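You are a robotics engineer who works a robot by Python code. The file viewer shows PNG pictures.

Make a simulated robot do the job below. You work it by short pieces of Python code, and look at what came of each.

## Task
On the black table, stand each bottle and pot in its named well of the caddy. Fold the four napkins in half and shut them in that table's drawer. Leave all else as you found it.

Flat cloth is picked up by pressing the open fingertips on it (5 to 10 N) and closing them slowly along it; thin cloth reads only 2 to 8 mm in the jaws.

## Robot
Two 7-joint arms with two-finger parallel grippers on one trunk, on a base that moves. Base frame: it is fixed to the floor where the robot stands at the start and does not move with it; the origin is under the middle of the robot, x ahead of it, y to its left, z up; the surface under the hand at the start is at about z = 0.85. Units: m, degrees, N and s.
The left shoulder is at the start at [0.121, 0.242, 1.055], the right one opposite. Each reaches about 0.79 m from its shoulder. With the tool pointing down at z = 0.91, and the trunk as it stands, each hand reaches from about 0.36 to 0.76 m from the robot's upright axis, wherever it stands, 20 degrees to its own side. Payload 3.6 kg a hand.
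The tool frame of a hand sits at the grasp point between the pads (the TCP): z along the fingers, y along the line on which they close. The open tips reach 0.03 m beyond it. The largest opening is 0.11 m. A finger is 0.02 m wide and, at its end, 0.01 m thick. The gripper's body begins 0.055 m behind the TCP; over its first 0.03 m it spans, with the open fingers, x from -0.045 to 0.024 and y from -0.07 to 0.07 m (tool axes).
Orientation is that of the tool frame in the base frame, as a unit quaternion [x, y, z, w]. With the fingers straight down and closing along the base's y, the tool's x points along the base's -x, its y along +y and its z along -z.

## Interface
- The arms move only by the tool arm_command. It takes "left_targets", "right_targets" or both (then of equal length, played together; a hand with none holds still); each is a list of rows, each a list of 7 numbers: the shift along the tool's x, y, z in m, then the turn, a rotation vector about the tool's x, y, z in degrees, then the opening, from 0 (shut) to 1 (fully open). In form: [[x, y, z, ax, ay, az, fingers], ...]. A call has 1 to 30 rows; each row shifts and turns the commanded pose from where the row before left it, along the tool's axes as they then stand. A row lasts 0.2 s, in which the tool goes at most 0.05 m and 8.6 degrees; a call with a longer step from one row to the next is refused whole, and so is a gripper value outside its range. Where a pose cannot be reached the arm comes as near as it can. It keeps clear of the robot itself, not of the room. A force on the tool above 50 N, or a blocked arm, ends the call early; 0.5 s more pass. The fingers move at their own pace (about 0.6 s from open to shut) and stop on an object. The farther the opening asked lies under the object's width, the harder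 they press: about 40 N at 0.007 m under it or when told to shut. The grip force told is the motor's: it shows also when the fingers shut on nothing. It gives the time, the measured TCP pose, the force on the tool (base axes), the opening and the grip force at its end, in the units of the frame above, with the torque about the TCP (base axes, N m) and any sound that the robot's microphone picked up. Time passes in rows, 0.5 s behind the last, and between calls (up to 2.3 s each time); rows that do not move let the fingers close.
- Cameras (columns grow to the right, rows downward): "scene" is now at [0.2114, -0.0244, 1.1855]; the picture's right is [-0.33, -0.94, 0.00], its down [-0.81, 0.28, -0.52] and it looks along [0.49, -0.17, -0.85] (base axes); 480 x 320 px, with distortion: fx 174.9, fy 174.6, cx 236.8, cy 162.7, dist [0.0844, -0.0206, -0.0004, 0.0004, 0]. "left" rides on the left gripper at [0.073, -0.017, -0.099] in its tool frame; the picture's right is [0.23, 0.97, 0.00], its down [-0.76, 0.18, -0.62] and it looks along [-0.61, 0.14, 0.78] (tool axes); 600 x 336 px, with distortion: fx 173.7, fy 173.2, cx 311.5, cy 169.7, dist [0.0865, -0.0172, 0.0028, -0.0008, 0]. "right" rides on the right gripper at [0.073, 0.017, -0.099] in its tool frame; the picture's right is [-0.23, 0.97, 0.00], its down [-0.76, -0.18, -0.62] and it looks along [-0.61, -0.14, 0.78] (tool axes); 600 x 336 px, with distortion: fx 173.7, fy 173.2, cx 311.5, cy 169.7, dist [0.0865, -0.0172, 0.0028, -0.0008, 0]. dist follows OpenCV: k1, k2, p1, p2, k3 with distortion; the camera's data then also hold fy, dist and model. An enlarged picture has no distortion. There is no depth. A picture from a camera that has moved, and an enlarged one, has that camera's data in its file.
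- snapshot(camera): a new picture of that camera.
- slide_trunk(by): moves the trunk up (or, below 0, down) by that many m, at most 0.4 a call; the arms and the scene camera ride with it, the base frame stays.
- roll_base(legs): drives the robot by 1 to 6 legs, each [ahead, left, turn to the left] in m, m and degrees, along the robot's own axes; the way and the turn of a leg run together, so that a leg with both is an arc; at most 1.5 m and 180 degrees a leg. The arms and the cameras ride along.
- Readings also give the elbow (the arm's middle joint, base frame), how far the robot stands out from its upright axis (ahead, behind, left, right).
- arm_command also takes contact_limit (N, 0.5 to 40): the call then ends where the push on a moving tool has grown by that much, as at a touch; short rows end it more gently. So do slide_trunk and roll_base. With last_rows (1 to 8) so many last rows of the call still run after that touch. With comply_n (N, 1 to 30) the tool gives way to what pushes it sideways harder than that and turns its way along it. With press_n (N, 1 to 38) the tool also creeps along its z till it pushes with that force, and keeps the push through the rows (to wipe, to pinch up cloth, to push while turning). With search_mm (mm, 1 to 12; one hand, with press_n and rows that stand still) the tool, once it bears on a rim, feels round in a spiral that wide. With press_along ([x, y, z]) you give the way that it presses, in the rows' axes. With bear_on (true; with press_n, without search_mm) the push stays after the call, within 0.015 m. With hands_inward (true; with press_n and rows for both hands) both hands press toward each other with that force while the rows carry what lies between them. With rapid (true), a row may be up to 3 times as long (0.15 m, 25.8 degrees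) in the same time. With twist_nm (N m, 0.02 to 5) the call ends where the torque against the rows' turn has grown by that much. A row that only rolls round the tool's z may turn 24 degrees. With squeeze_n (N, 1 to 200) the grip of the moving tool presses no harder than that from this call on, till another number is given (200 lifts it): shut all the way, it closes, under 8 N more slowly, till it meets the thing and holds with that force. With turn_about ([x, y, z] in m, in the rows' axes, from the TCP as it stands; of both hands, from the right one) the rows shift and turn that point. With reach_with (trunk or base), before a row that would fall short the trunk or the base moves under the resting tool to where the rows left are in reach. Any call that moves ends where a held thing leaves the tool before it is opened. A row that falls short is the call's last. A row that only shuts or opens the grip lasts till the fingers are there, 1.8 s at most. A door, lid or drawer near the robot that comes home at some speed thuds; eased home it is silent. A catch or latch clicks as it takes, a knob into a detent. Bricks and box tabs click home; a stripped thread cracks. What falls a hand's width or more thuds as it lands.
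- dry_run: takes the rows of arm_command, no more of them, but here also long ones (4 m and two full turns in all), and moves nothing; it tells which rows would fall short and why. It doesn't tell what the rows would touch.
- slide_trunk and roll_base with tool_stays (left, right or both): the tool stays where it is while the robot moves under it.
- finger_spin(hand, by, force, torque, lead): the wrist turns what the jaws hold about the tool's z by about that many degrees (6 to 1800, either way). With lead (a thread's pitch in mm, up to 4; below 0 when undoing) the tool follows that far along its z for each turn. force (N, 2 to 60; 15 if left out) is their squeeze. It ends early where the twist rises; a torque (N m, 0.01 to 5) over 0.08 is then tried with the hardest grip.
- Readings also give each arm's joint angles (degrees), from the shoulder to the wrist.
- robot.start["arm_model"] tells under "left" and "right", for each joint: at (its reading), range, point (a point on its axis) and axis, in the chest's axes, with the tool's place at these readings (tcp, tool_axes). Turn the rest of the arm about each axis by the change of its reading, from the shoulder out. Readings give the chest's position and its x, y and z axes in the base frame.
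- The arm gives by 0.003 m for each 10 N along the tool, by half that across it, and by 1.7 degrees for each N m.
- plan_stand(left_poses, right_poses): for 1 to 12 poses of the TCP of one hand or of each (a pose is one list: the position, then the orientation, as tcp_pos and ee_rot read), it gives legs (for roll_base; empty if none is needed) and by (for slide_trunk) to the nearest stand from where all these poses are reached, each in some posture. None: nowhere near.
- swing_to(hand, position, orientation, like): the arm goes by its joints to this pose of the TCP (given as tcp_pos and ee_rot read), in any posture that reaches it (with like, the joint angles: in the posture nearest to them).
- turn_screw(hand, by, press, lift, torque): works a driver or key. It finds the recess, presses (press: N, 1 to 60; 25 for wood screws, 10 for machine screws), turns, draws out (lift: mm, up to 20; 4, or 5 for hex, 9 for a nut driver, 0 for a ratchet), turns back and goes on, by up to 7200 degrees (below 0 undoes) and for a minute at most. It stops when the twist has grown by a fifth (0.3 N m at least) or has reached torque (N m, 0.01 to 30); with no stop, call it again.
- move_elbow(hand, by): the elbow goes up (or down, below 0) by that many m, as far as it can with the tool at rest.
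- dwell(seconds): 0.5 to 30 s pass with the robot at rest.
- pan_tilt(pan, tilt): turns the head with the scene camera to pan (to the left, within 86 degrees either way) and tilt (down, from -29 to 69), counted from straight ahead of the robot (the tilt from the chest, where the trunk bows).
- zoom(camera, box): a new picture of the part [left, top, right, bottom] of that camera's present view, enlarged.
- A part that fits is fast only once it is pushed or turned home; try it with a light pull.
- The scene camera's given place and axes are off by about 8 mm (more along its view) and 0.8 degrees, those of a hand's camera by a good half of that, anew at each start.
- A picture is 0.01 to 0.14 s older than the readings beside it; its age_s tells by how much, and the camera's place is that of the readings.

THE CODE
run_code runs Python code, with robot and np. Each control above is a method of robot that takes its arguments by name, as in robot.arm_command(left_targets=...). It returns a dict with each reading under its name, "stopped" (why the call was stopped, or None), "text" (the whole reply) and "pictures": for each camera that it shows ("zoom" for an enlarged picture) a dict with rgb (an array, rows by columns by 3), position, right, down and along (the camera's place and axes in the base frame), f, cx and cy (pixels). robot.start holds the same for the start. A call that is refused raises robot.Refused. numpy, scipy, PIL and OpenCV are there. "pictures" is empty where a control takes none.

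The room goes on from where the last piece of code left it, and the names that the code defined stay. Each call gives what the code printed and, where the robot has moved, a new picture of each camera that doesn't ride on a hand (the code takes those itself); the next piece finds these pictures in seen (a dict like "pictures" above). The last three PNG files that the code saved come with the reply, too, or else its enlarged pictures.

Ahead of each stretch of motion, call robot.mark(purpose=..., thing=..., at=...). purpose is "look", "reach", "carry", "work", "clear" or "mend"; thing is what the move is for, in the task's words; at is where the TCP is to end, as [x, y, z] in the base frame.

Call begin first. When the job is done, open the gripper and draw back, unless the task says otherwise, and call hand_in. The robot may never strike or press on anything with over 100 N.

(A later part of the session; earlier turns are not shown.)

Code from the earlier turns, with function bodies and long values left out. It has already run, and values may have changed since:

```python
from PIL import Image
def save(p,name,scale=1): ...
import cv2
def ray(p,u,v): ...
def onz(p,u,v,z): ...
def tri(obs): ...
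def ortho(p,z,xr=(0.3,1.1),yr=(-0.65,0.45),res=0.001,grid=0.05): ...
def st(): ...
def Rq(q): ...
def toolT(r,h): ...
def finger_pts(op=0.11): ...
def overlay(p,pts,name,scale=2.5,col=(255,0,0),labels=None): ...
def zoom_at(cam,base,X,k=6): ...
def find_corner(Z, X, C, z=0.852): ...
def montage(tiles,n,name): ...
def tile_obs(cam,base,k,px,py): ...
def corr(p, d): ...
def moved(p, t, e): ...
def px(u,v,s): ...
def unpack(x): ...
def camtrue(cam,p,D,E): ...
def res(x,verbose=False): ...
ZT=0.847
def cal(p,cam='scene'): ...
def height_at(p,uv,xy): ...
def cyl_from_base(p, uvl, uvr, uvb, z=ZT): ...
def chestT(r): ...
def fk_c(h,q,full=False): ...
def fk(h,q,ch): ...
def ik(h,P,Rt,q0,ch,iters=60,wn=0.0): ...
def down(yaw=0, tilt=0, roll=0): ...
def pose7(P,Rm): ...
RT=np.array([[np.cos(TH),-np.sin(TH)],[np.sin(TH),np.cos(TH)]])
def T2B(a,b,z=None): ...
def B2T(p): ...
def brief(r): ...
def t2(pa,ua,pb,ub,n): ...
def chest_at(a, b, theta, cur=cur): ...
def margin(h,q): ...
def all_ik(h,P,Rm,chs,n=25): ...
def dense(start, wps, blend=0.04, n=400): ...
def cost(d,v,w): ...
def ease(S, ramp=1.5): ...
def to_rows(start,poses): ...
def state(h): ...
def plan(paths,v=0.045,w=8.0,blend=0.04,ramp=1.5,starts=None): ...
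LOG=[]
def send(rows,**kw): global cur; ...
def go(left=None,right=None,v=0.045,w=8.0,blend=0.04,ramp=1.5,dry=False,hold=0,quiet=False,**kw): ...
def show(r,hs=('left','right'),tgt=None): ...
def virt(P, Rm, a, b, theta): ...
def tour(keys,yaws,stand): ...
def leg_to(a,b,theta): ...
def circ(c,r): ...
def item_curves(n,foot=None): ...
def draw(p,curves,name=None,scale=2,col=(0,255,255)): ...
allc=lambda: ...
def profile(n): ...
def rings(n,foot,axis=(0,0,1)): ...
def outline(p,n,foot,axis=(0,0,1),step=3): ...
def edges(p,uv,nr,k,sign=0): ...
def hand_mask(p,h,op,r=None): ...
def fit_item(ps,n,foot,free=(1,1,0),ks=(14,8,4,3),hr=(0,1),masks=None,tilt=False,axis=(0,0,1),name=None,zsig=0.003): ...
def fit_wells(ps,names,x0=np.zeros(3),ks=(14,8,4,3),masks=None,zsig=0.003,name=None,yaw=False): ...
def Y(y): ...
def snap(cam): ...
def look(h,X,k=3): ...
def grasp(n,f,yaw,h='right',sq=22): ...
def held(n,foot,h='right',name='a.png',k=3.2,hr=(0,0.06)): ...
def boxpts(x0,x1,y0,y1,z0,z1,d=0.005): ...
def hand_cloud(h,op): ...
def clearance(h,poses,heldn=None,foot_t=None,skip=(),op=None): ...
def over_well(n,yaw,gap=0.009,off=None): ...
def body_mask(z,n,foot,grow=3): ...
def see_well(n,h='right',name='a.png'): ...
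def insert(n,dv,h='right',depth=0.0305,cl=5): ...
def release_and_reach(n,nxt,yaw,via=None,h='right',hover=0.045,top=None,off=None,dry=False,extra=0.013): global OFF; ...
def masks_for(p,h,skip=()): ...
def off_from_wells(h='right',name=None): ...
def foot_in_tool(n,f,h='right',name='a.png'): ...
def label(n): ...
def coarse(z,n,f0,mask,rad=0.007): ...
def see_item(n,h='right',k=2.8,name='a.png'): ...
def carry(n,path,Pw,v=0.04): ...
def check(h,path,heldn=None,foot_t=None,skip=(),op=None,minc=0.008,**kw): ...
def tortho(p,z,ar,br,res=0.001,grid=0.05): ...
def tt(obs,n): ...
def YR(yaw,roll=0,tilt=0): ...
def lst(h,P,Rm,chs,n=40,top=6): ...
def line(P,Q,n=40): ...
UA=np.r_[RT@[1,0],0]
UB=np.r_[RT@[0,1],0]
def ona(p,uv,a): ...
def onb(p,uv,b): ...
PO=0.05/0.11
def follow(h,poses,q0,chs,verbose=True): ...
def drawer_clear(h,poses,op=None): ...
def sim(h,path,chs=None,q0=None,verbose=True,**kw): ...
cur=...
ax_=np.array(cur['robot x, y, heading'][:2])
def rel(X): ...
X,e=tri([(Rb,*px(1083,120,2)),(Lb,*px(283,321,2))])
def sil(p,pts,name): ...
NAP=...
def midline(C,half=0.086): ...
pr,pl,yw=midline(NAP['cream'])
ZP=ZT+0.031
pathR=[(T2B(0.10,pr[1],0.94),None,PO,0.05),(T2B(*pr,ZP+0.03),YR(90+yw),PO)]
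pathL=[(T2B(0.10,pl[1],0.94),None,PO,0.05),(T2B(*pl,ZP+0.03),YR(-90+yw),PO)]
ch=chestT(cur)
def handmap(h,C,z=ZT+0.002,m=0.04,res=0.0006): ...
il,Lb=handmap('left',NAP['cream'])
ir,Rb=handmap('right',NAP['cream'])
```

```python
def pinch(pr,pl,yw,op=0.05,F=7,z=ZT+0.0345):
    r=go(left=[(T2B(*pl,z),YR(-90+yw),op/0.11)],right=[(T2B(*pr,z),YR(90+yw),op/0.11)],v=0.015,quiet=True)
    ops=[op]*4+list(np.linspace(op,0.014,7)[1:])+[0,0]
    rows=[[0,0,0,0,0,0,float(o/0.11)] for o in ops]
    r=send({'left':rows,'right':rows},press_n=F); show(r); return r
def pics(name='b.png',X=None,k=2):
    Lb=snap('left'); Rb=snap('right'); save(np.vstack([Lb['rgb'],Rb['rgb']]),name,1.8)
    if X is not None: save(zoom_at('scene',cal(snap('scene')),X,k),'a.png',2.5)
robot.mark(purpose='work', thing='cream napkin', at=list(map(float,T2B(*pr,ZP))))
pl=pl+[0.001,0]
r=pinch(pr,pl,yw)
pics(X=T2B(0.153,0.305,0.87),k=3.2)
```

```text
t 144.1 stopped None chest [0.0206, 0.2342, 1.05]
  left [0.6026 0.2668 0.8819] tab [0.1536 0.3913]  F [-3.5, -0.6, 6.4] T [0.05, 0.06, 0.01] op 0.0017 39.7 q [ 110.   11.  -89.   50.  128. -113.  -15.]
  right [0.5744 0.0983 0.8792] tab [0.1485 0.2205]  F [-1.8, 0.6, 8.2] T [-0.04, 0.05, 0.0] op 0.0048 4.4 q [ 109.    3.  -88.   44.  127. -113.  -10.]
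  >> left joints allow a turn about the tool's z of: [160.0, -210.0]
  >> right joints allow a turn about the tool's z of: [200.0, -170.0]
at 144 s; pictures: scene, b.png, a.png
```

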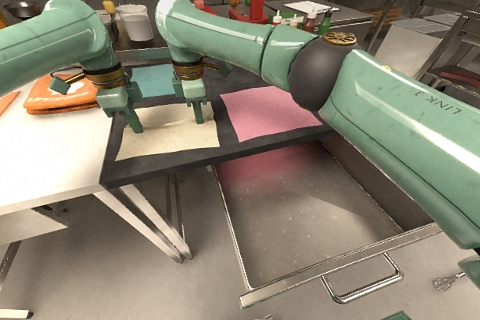

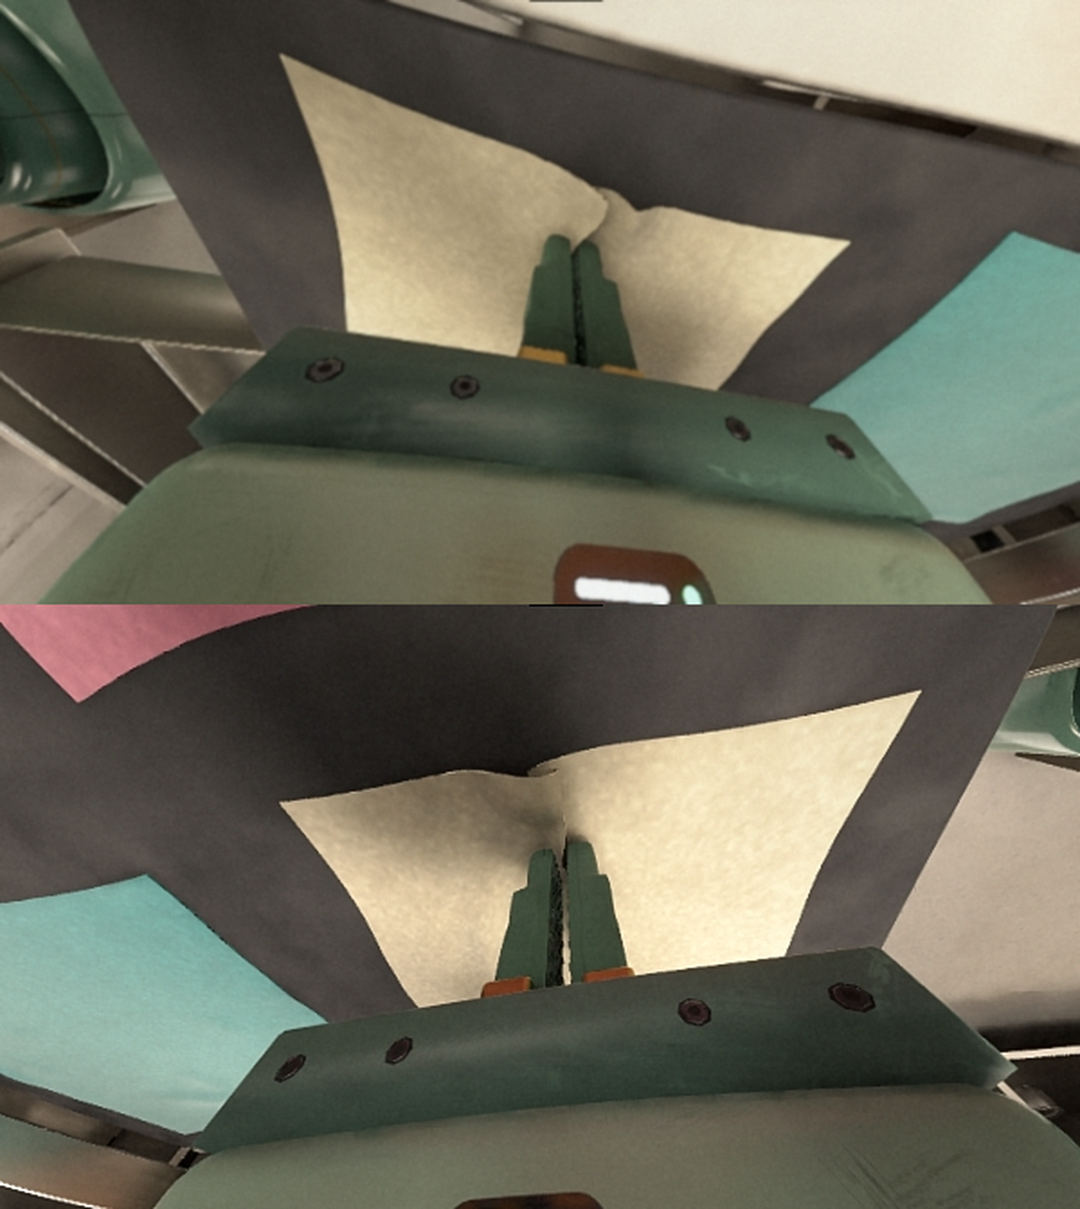

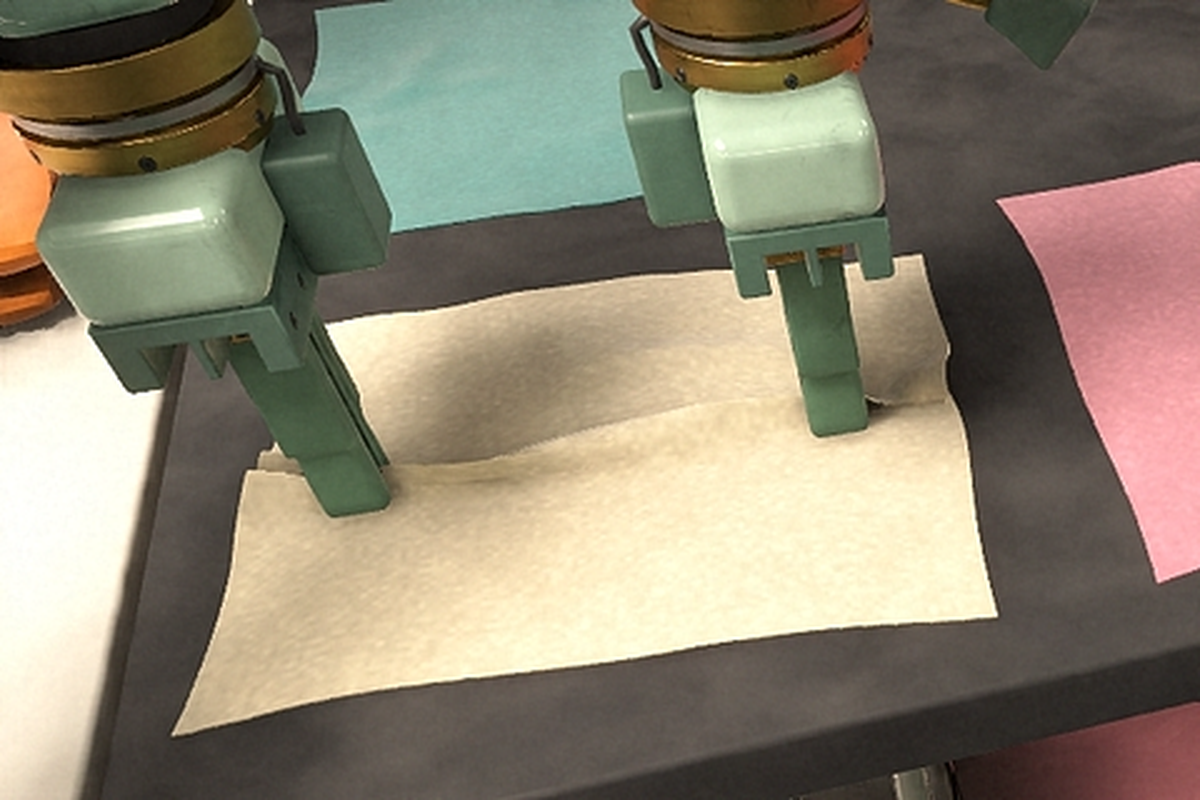

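```python
il,Lb=handmap('left',NAP['cream']); ir,Rb=handmap('right',NAP['cream'])
Image.fromarray(np.hstack([il,ir])).save('a.png')
zl=zoom_at('left',Lb,np.array(cur['left_tcp_pos'])+[0,0,-0.025]+0.012*UB,5); zr=zoom_at('right',Rb,np.array(cur['right_tcp_pos'])+[0,0,-0.025]-0.012*UB,5)
save(np.vstack([zl['rgb'],zr['rgb']]),'b.png',1.8)
print(LOG[-1]['text']); print(LOG[-2]['clock'])
```

```text
clock: 144.1
left_tcp_pos: [0.6026, 0.2668, 0.8819]
left_ee_rot: [0.765, 0.644, 0.001, 0.001]
left_force: [-3.5, -0.6, 6.4]
left_mean force: [-2.82, -0.04, 6.77]
left_wrist_torque: [0.05, 0.06, 0.01]
left_opening: 0.0017
left_gripper_force: 39.7
left_joint angles: [109.6, 10.9, -89.0, 50.2, 128.0, -113.2, -15.4]
left_elbow: [0.387, 0.4578, 1.058]
right_tcp_pos: [0.5744, 0.0983, 0.8792]
right_ee_rot: [-0.647, 0.762, -0.003, 0.0]
right_force: [-1.8, 0.6, 8.2]
right_mean force: [0.26, 0.0, 6.62]
right_wrist_torque: [-0.04, 0.05, 0.0]
right_opening: 0.0048
right_gripper_force: 4.4
right_joint angles: [109.2, 2.7, -88.5, 44.3, 127.1, -113.0, -9.9]
right_elbow: [0.3192, -0.0369, 1.056]
left joints allow a turn about the tool's z of: [160.0, -210.0]
right joints allow a turn about the tool's z of: [200.0, -170.0]
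trunk travel left (down, up): [-0.164, 0.599]
robot x, y, heading: [-0.0863, 0.2503, -7.9]
stands out: [0.73, 0.31, 0.34, 0.3]
chest position: [0.0206, 0.2342, 1.05]
chest axes: [[0.9464, -0.1315, -0.295], [0.1377, 0.9905, 0.0], [0.2922, -0.0406, 0.9555]]
head pan, tilt: [-17.9, 49.9]
135.5
at 144 s; pictures: a.png, b.png
```

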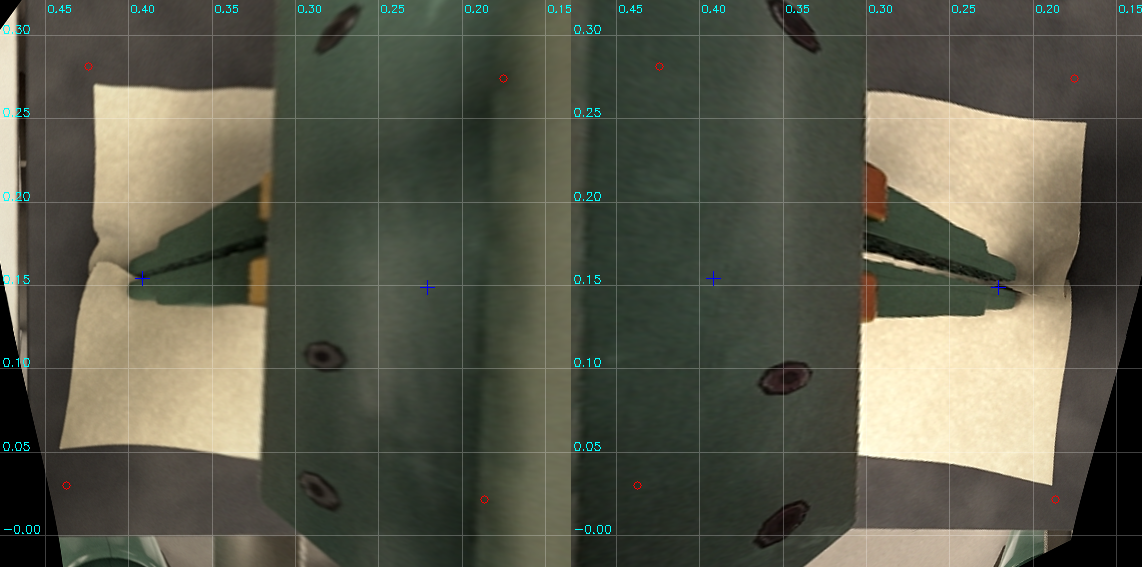

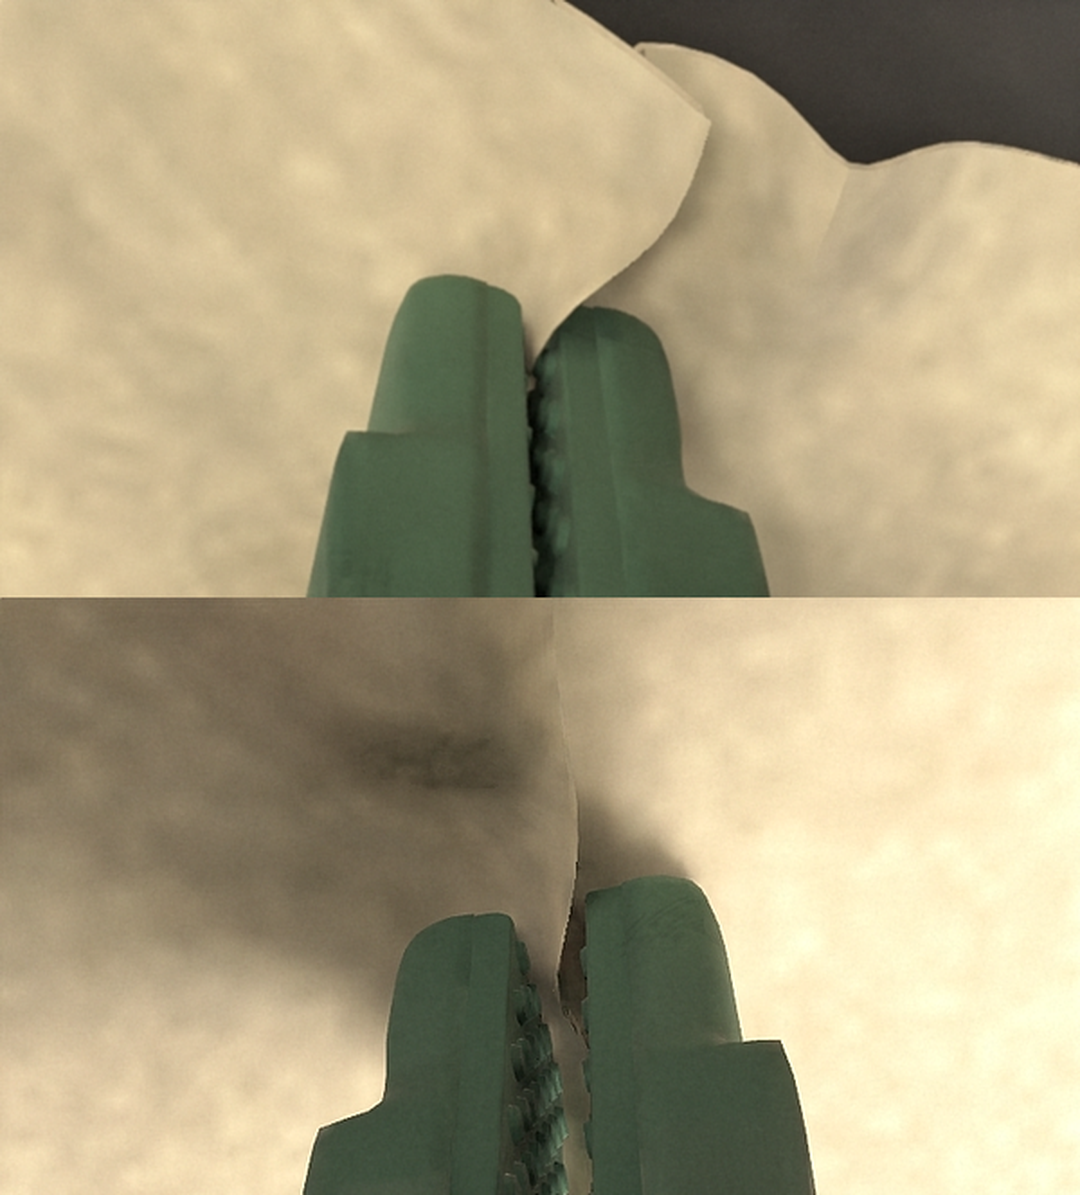

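```python
r=send({'right':[[0,0,0,0,0,0,0.0]]},squeeze_n=200); show(r)
tl,_=toolT(cur,'left'); tr,_=toolT(cur,'right')
robot.mark(purpose='work', thing='cream napkin', at=list(map(float,tr+[0,0,0.135]-0.02*UA)))
r=go(left=[(tl+[0,0,0.08],None,0.0),(np.r_[tl[:2],1.015]-0.02*UA,None,0.0)],right=[(tr+[0,0,0.082],None,0.0),(np.r_[tr[:2],1.013]-0.02*UA,None,0.0)],v=0.016,ramp=2.5)
pics(X=T2B(0.135,0.305,0.93),k=2.8)
```

```text
t 144.4 stopped None chest [0.0207, 0.2341, 1.05]
  left [0.6026 0.2668 0.8819] tab [0.1536 0.3913]  F [-3.3, -0.7, 6.2] T [0.05, 0.05, 0.0] op 0.0017 39.7 q [ 110.   11.  -89.   50.  128. -113.  -15.]
  right [0.5744 0.0983 0.8792] tab [0.1485 0.2205]  F [-1.6, 0.7, 8.7] T [-0.05, 0.08, 0.01] op 0.0048 4.6 q [ 109.    3.  -88.   44.  127. -113.  -10.]
  >> right joints allow a turn about the tool's z of: [200.0, -170.0]
t 147.2 stopped None chest [0.0225, 0.2341, 1.0496]
  left [0.5849 0.2695 1.0113] tab [0.1357 0.3915] err mm [ 2.1 -0.  -3.7] deg [-0.    0.    0.16] F [-0.3, -0.8, -0.6] T [-0.06, -0.03, 0.0] op 0.0017 40.2 q [ 123.   10.  -88.   49.  146. -130.   -4.]
  right [0.5555 0.0998 1.009 ] tab [0.1296 0.2194] err mm [ 0.9 -1.2 -4. ] deg [ 0.34  0.13 -0.16] F [0.2, 1.0, -0.6] T [0.02, 0.01, 0.01] op 0.0017 40.5 q [ 122.    3.  -86.   44.  144. -131.    2.]
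  >> left joints allow a turn about the tool's z of: [190.0, -190.0]
  >> right joints allow a turn about the tool's z of: [180.0, -190.0]
at 149 s; pictures: scene, b.png, a.png
```

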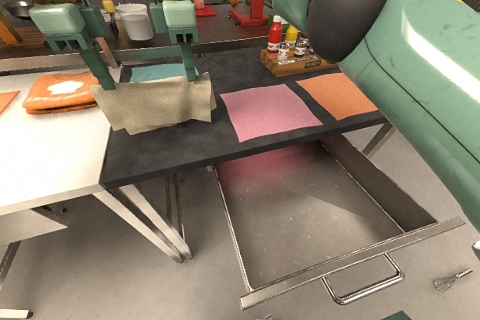

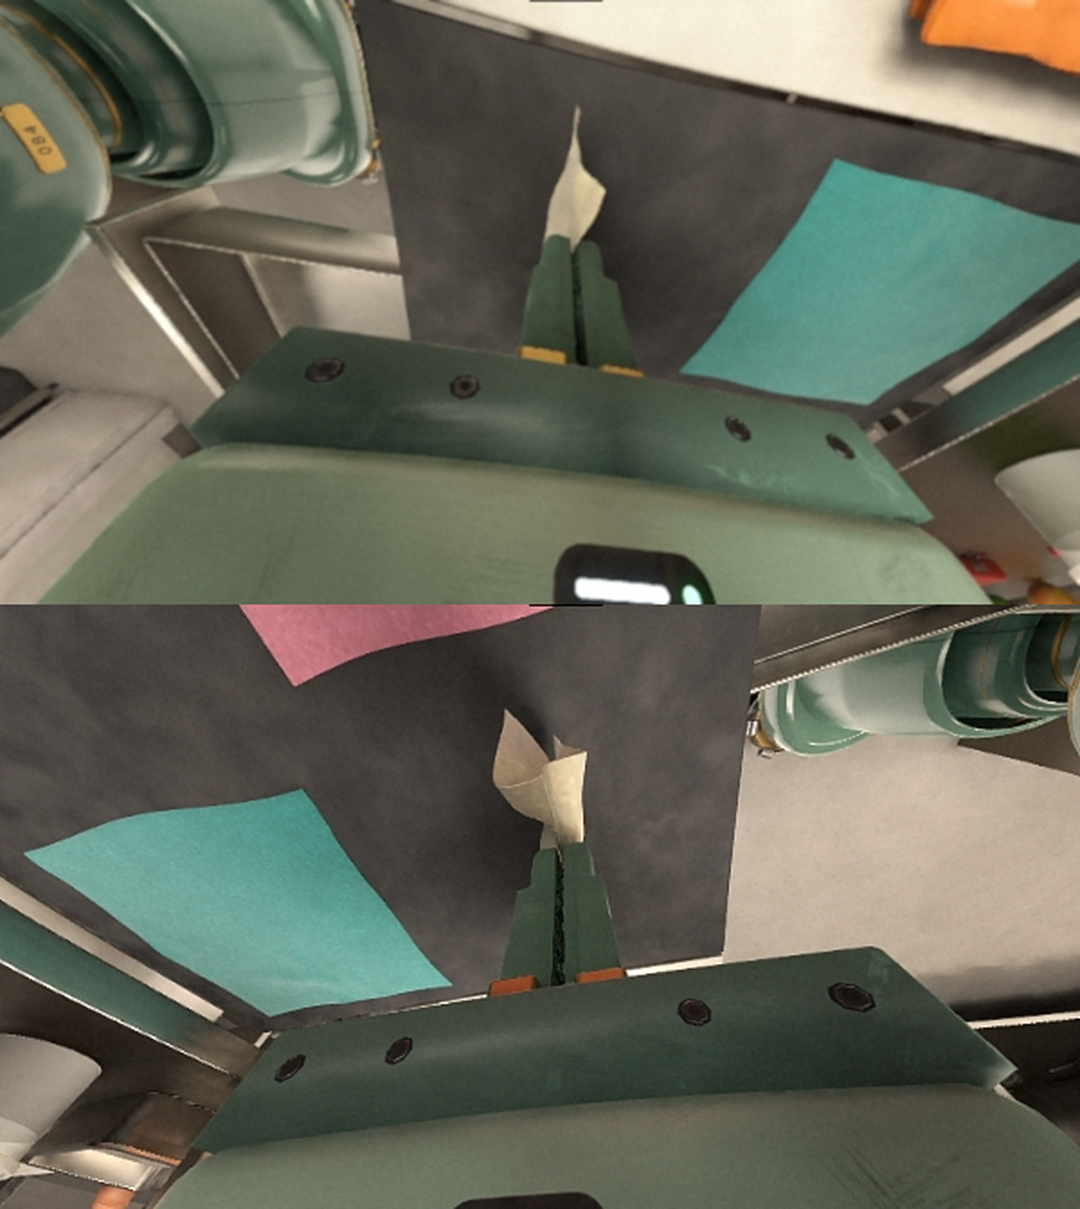

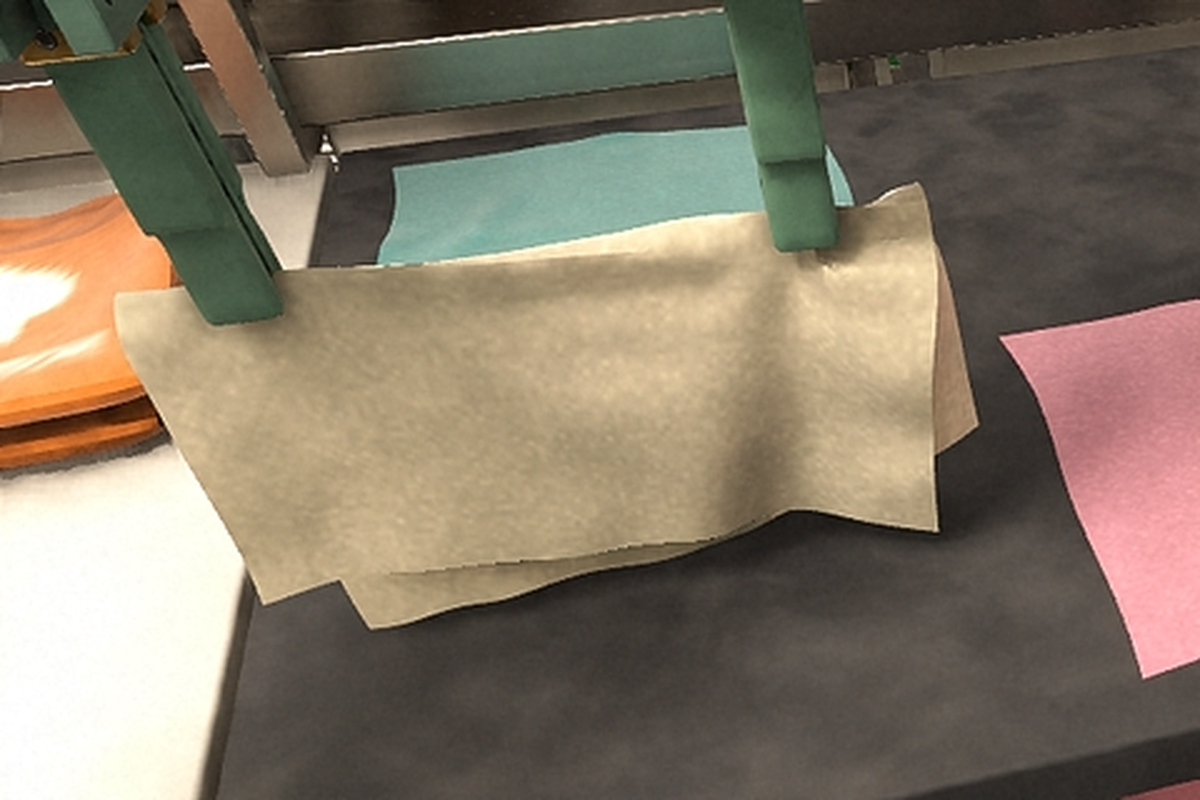

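```python
Sb=cal(snap('scene')); Zs=cal(zoom_at('scene',Sb,T2B(0.135,0.305,0.93),2.8))
Lb=cal(snap('left'),'left'); Rb=cal(snap('right'),'right')
for nme,uv in [('near left',(265,603)),('far left',(372,629)),('near right',(938,531)),('far right',(978,425)),('apex left',(116,295)),('apex right',(917,184))]:
    print(nme,[np.round(ona(Zs,px(*uv,2.5),a),3) for a in (0.12,0.135,0.15)])
print(tri([(Zs,*px(938,531,2.5)),(Rb,*px(555,737-605,1.8))]),tri([(Zs,*px(978,425,2.5)),(Rb,*px(505,709-605,1.8))]),tri([(Zs,*px(265,603,2.5)),(Lb,*px(578,105,1.8))]))
for o in ([(Zs,*px(938,531,2.5)),(Rb,*px(555,737-605,1.8))],[(Zs,*px(978,425,2.5)),(Rb,*px(505,709-605,1.8))],[(Zs,*px(265,603,2.5)),(Lb,*px(578,105,1.8))]):
    X,e=tri(o); print(B2T(X),X[2])
zl=zoom_at('left',Lb,np.array(cur['left_tcp_pos'])+[0,0,-0.05]+0.035*UB,3.2); zr=zoom_at('right',Rb,np.array(cur['right_tcp_pos'])+[0,0,-0.05]-0.035*UB,3.2)
save(np.vstack([zl['rgb'],zr['rgb']]),'b.png',1.8)
a=zoom_at('scene',Sb,T2B(0.135,0.385,0.92),6); b=zoom_at('scene',Sb,T2B(0.135,0.22,0.93),6)
save(np.vstack([a['rgb'],b['rgb']]),'a.png',2.2)
```

```text
near left [array([0.12 , 0.429, 0.884]), array([0.135, 0.436, 0.873]), array([0.15 , 0.443, 0.863])]
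far left [array([0.12 , 0.403, 0.865]), array([0.135, 0.408, 0.854]), array([0.15 , 0.414, 0.843])]
near right [array([0.12 , 0.194, 0.86 ]), array([0.135, 0.192, 0.849]), array([0.15 , 0.19 , 0.838])]
far right [array([0.12 , 0.173, 0.904]), array([0.135, 0.171, 0.894]), array([0.15 , 0.168, 0.884])]
apex left [array([0.12 , 0.415, 0.993]), array([0.135, 0.422, 0.986]), array([0.15 , 0.428, 0.98 ])]
apex right [array([0.12 , 0.185, 0.993]), array([0.135, 0.183, 0.986]), array([0.15, 0.18, 0.98])]
(array([0.5514, 0.0719, 0.8525]), [0.001346163008059729, 0.001346163008059679]) (array([0.5703, 0.0439, 0.8827]), [0.0016345048093995872, 0.0016345048093994972]) (array([0.5891, 0.315 , 0.8735]), [0.0016670392141391736, 0.0016670392141392453])
[0.1293 0.1912] 0.8525154845471485
[0.1519 0.1661] 0.8827215015972499
[0.1337 0.4372] 0.8735162608881668
at 149 s; pictures: b.png, a.png
```

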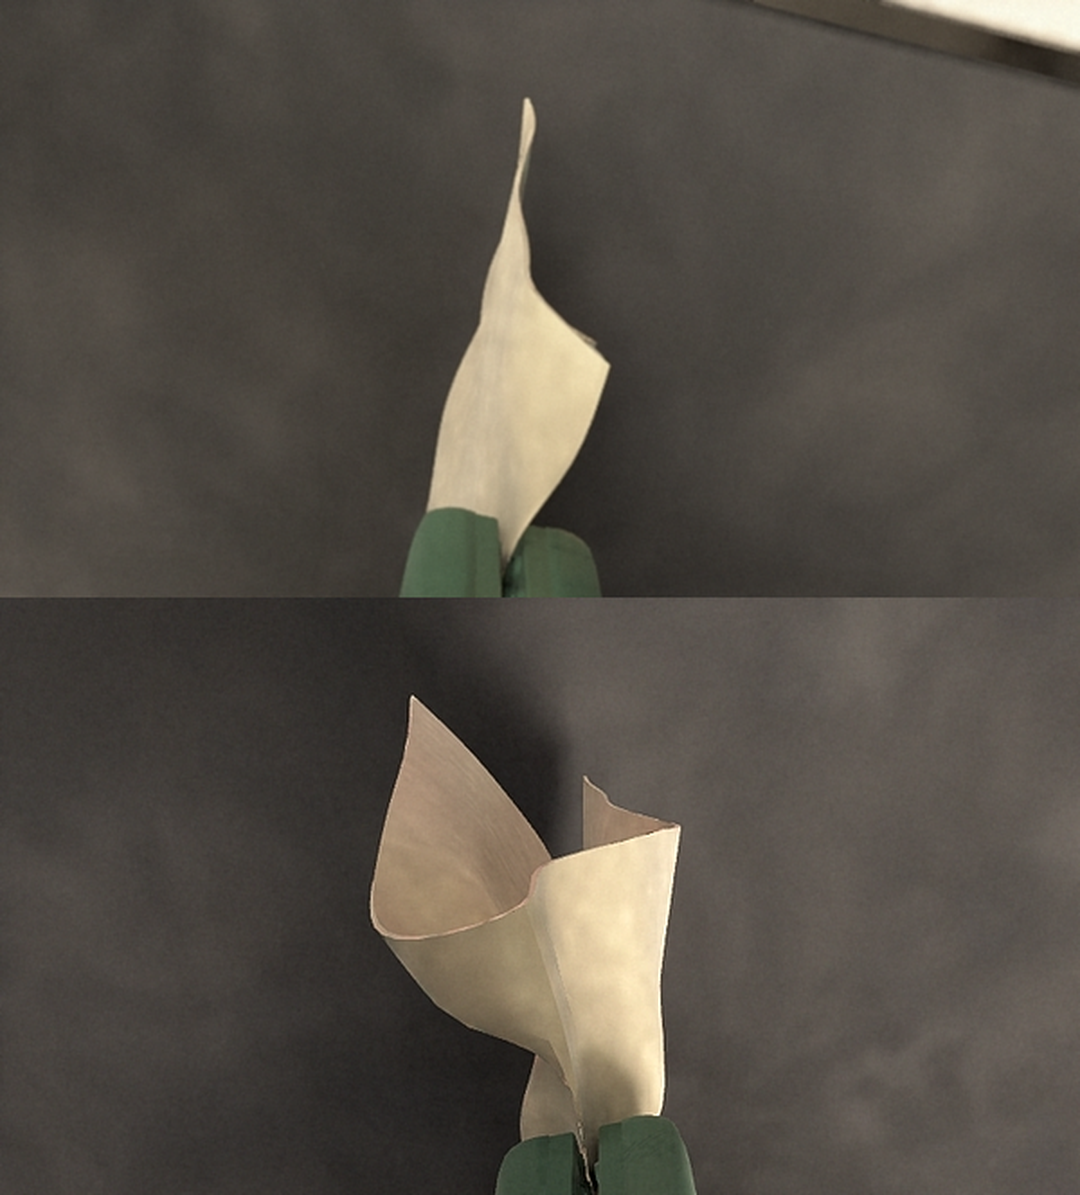

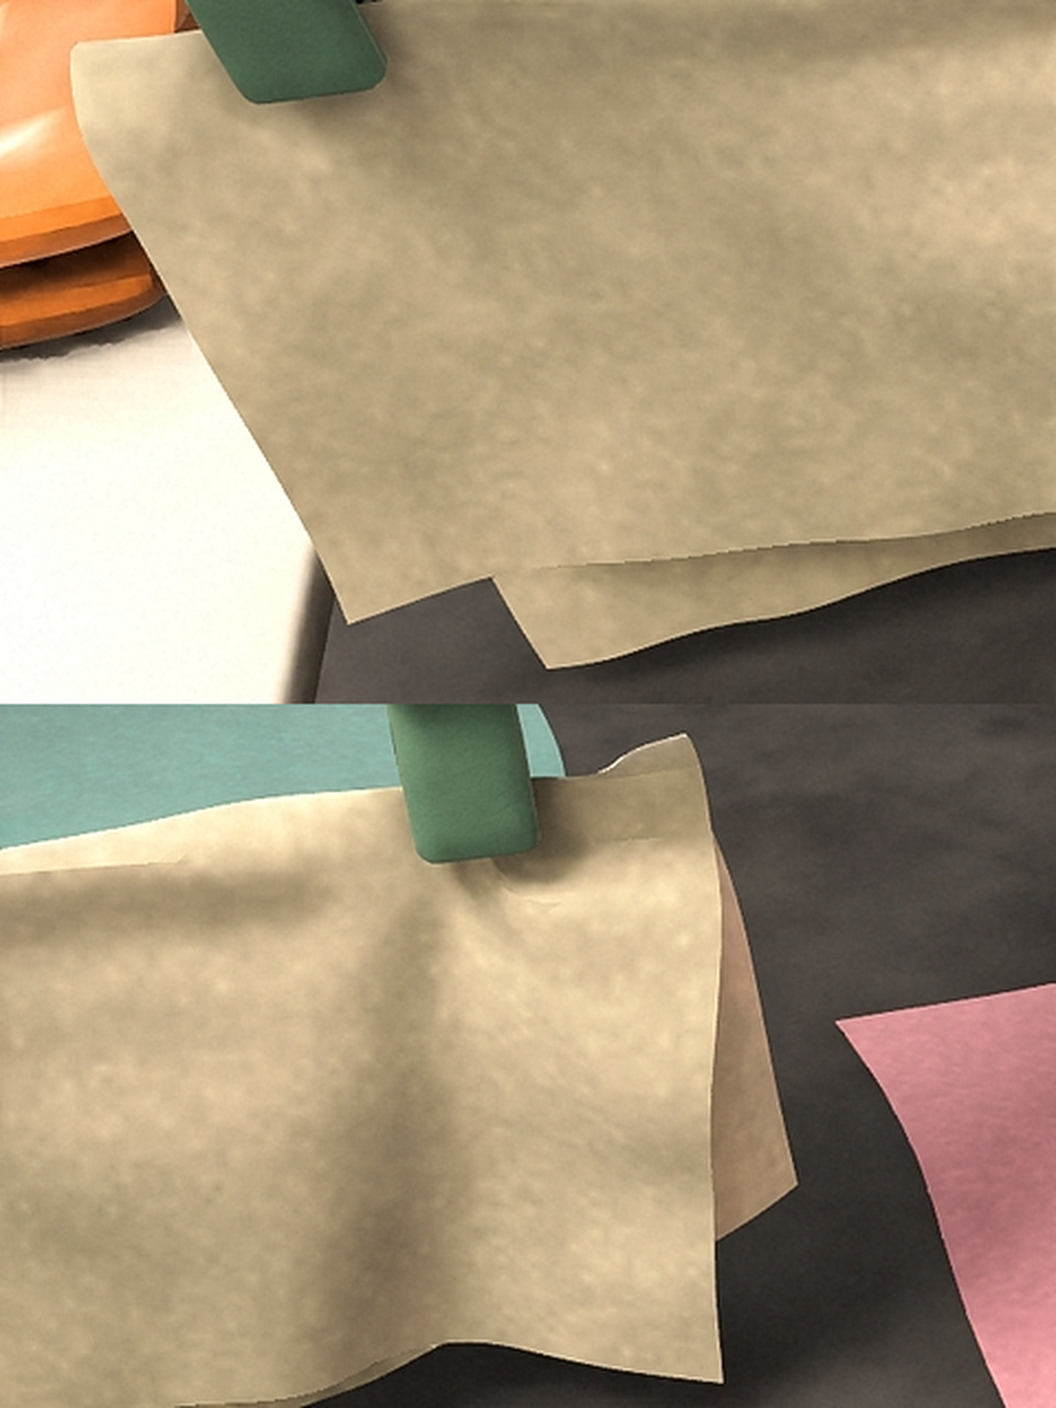

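```python
tl,_=toolT(cur,'left'); tr,_=toolT(cur,'right'); SP=float(np.linalg.norm((tl-tr)[:2])); print(SP)
def pair(a,b,z,op=0.0,roll=0,yw=0,sp=None,blend=0.04):
    sp=sp or SP; u=np.array([-np.sin(np.radians(yw)),np.cos(np.radians(yw))])*sp/2; c=np.array([a,b])
    return (T2B(*(c+u),z),YR(-90+yw,-roll),op,blend),(T2B(*(c-u),z),YR(90+yw,roll),op,blend)
def go2(ws,**kw): return go(left=[w[0] for w in ws],right=[w[1] for w in ws],**kw)
bx=B2T(cur['robot x, y, heading'])
robot.mark(purpose='carry', thing='cream napkin', at=list(map(float,T2B(-0.20,-0.076,0.745))))
r=go2([pair(0.08,0.30,1.03),pair(-0.055,bx[1],1.025)],v=0.03,ramp=2.5)
leg=leg_to(-0.53,0.01,0); print(leg)
cur=robot.roll_base(legs=[leg]); show(cur); print(B2T(cur['robot x, y, heading']),cur['robot x, y, heading'])
cur=robot.pan_tilt(pan=0,tilt=55)
pics(); save(snap('scene'),'s.png',2.5)
```

```text
0.17222790134005583
t 151.3 stopped None chest [0.022, 0.2341, 1.0501]
  left [0.3917 0.2723 1.0251] tab [-0.0561  0.3681] err mm [-1.   0.7  0.1] deg [-0.4   0.11 -0.07] F [-0.2, -2.4, -0.5] T [-0.08, 0.01, -0.01] op 0.0017 40.3 q [ 134.   28.  -90.  105.  155. -117.   27.]
  right [0.3684 0.1013 1.0245] tab [-0.056   0.1955] err mm [-0.9  0.3 -0.5] deg [ 0.    0.   -0.07] F [0.5, 2.4, -0.4] T [0.07, 0.03, 0.01] op 0.0017 39.9 q [ 133.   27.  -90.  104.  156. -118.   29.]
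  >> left joints allow a turn about the tool's z of: [220.0, -170.0]
  >> right joints allow a turn about the tool's z of: [170.0, -220.0]
[-0.0031953767240231697, -0.2714434155473202, 0.10000000000000053]
t 153.5 stopped None chest [-0.0171, -0.0326, 1.0503]
  left [0.3521 0.0077 1.0252] tab [-0.0594  0.1006]  F [-0.4, -2.7, -0.3] T [-0.13, 0.0, 0.0] op 0.0017 39.7 q [ 134.   28.  -90.  105.  155. -117.   28.]
  right [ 0.3303 -0.1634  1.024 ] tab [-0.0578 -0.0719]  F [0.7, 3.4, -0.5] T [0.05, 0.04, 0.01] op 0.0017 40.0 q [ 133.   27.  -90.  104.  156. -118.   28.]
[-0.5283  0.0086] [-0.1249, -0.0198, -7.6]
at 155 s; pictures: scene, b.png, s.png
```

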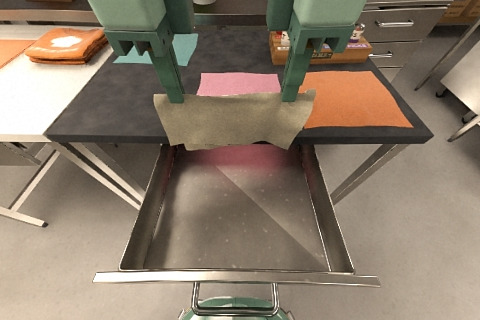

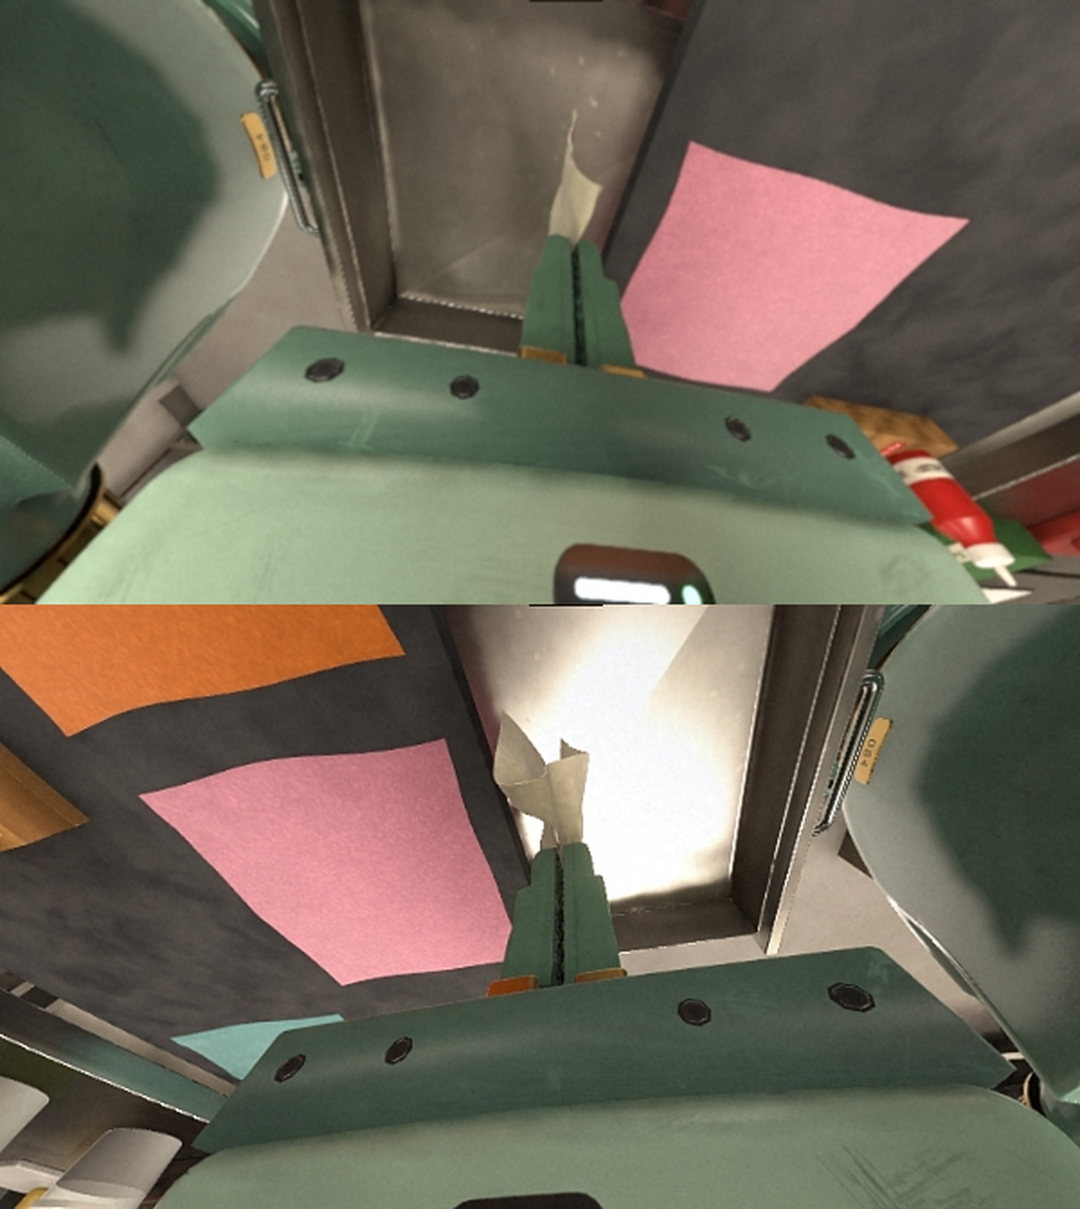

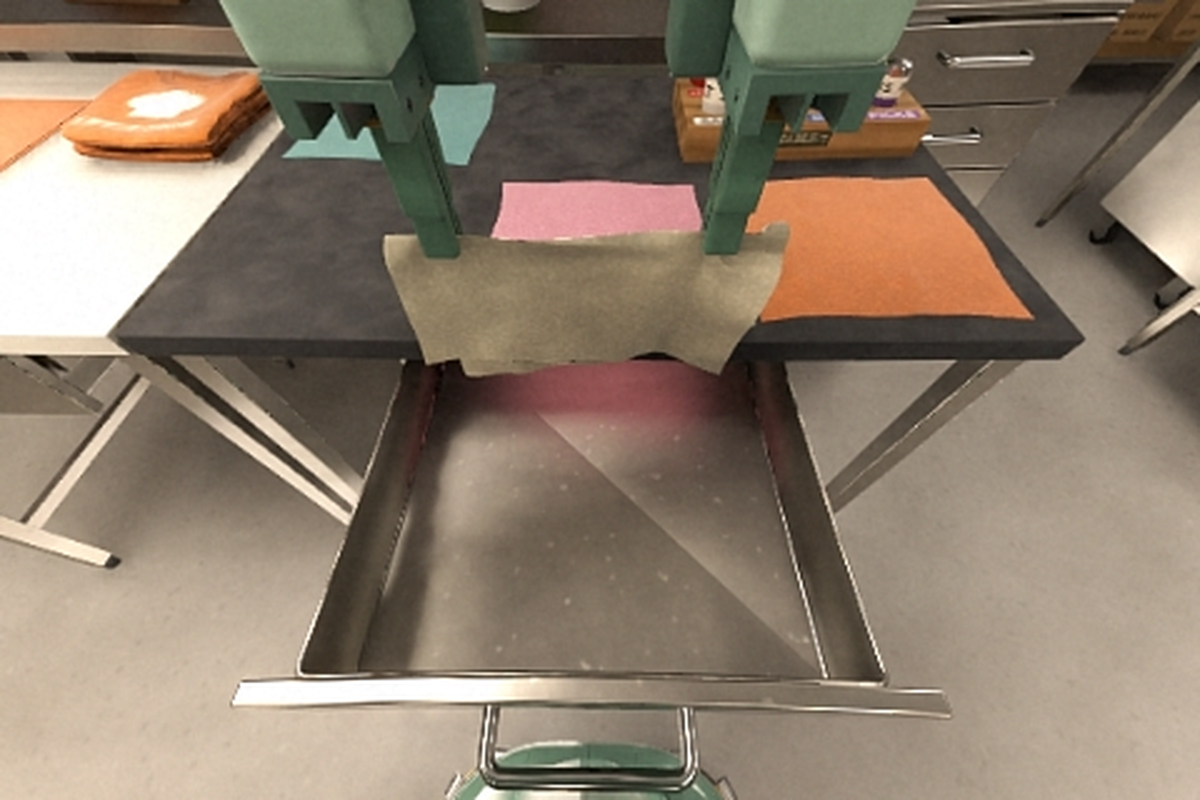

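```python
Sb=cal(snap('scene')); Lb=cal(snap('left'),'left'); Rb=cal(snap('right'),'right')
for z in (0.70,0.705,0.71,0.715):
    print(z,'scene L',B2T(onz(Sb,*px(360,668,2.5),z)),'R',B2T(onz(Sb,*px(825,675,2.5),z)),'| left cam FR',B2T(onz(Lb,*px(397,293,1.8),z)),'| right cam FL',B2T(onz(Rb,*px(730,897-605,1.8),z)))
for z in (0.785,0.79,0.795): print(z,'walls',B2T(onz(Sb,*px(300,668,2.5),z)),B2T(onz(Sb,*px(885,678,2.5),z)))
print('front',B2T(onz(Sb,*px(600,677,2.5),0.813)),B2T(onz(Sb,*px(600,705,2.5),0.813)))
ZF=0.706; SP=0.1695
def lay_path(a_s,b,zf,hend=0.011,L=0.128,travel=0.142):
    z0=zf+0.03
    return [pair(a_s,b,z0+L+0.012,blend=0.02),pair(a_s-0.035,b,z0+L-0.016,blend=0.02),pair(a_s-0.085,b,z0+0.062,blend=0.02),pair(a_s-travel+0.02,b,z0+hend+0.012,blend=0.015),pair(a_s-travel,b,z0+hend)]
ws=lay_path(-0.058,0.012,ZF)
d=go2(ws,dry=True,v=0.02)
st_,out=plan({'left':[w[0] for w in ws],'right':[w[1] for w in ws]},v=0.02)
for h in out:
    print(h,drawer_clear(h,out[h],op=0.002),np.round(follow(h,out[h],cur[h+'_joint angles'],chestT(cur),False)))
```

```text
0.7 scene L [-0.2627  0.2128] R [-0.2624 -0.1981] | left cam FR [-0.2694 -0.1937] | right cam FL [-0.2712  0.2103]
0.705 scene L [-0.2631  0.2106] R [-0.2628 -0.1959] | left cam FR [-0.2672 -0.1894] | right cam FL [-0.2688  0.2061]
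0.71 scene L [-0.2635  0.2083] R [-0.2632 -0.1937] | left cam FR [-0.2649 -0.1851] | right cam FL [-0.2664  0.2018]
0.715 scene L [-0.2639  0.206 ] R [-0.2636 -0.1916] | left cam FR [-0.2627 -0.1808] | right cam FL [-0.264   0.1976]
0.785 walls [-0.2688  0.2169] [-0.2691 -0.2023]
0.79 walls [-0.2692  0.2141] [-0.2695 -0.1996]
0.795 walls [-0.2696  0.2113] [-0.2699 -0.1969]
front [-0.2769  0.0001] [-0.2918  0.0001]
19 rows: every row is in reach
left {'front': (0.0167, 18), 'left': (0.0352, 18), 'right': (0.246, 18), 'top': (0.0491, 7), 'handle': (0.0404, 18)} [  97.   27. -107.  137.   99.  -99.   52.]
right {'front': (0.0167, 18), 'left': (0.242, 18), 'right': (0.0368, 18), 'top': (0.049, 7), 'handle': (0.0404, 18)} [  96.   27. -106.  136.   99. -100.   53.]
at 155 s; pictures: scene
```

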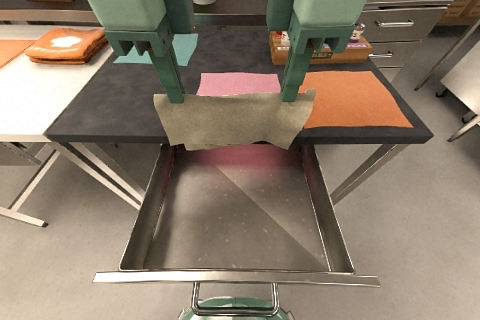

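```python
ZF=0.702
ws=lay_path(-0.058,0.010,ZF)
r=go2(ws,v=0.02,ramp=2.5)
pics(X=T2B(-0.14,0.01,0.72),k=2.2)
```

```text
t 159.7 stopped None chest [-0.0175, -0.0329, 1.0508]
  left [0.2125 0.021  0.7431] tab [-0.1995  0.0948] err mm [ 0.5 -0.   0.1] deg [-0.25 -0.06  0.26] F [0.0, 0.0, 0.1] T [-0.03, -0.03, -0.01] op 0.0017 40.1 q [  97.   27. -108.  136.   97.  -98.   53.]
  right [ 0.1895 -0.1469  0.7423] tab [-0.1995 -0.0747] err mm [ 0.5  0.  -0.7] deg [0.1  0.24 0.26] F [0.1, 0.0, 0.6] T [0.03, 0.04, 0.03] op 0.0019 40.4 q [  96.   27. -106.  136.   98.  -99.   52.]
  >> left joints allow a turn about the tool's z of: [230.0, -120.0]
  >> right joints allow a turn about the tool's z of: [120.0, -230.0]
at 160 s; pictures: scene, b.png, a.png
```

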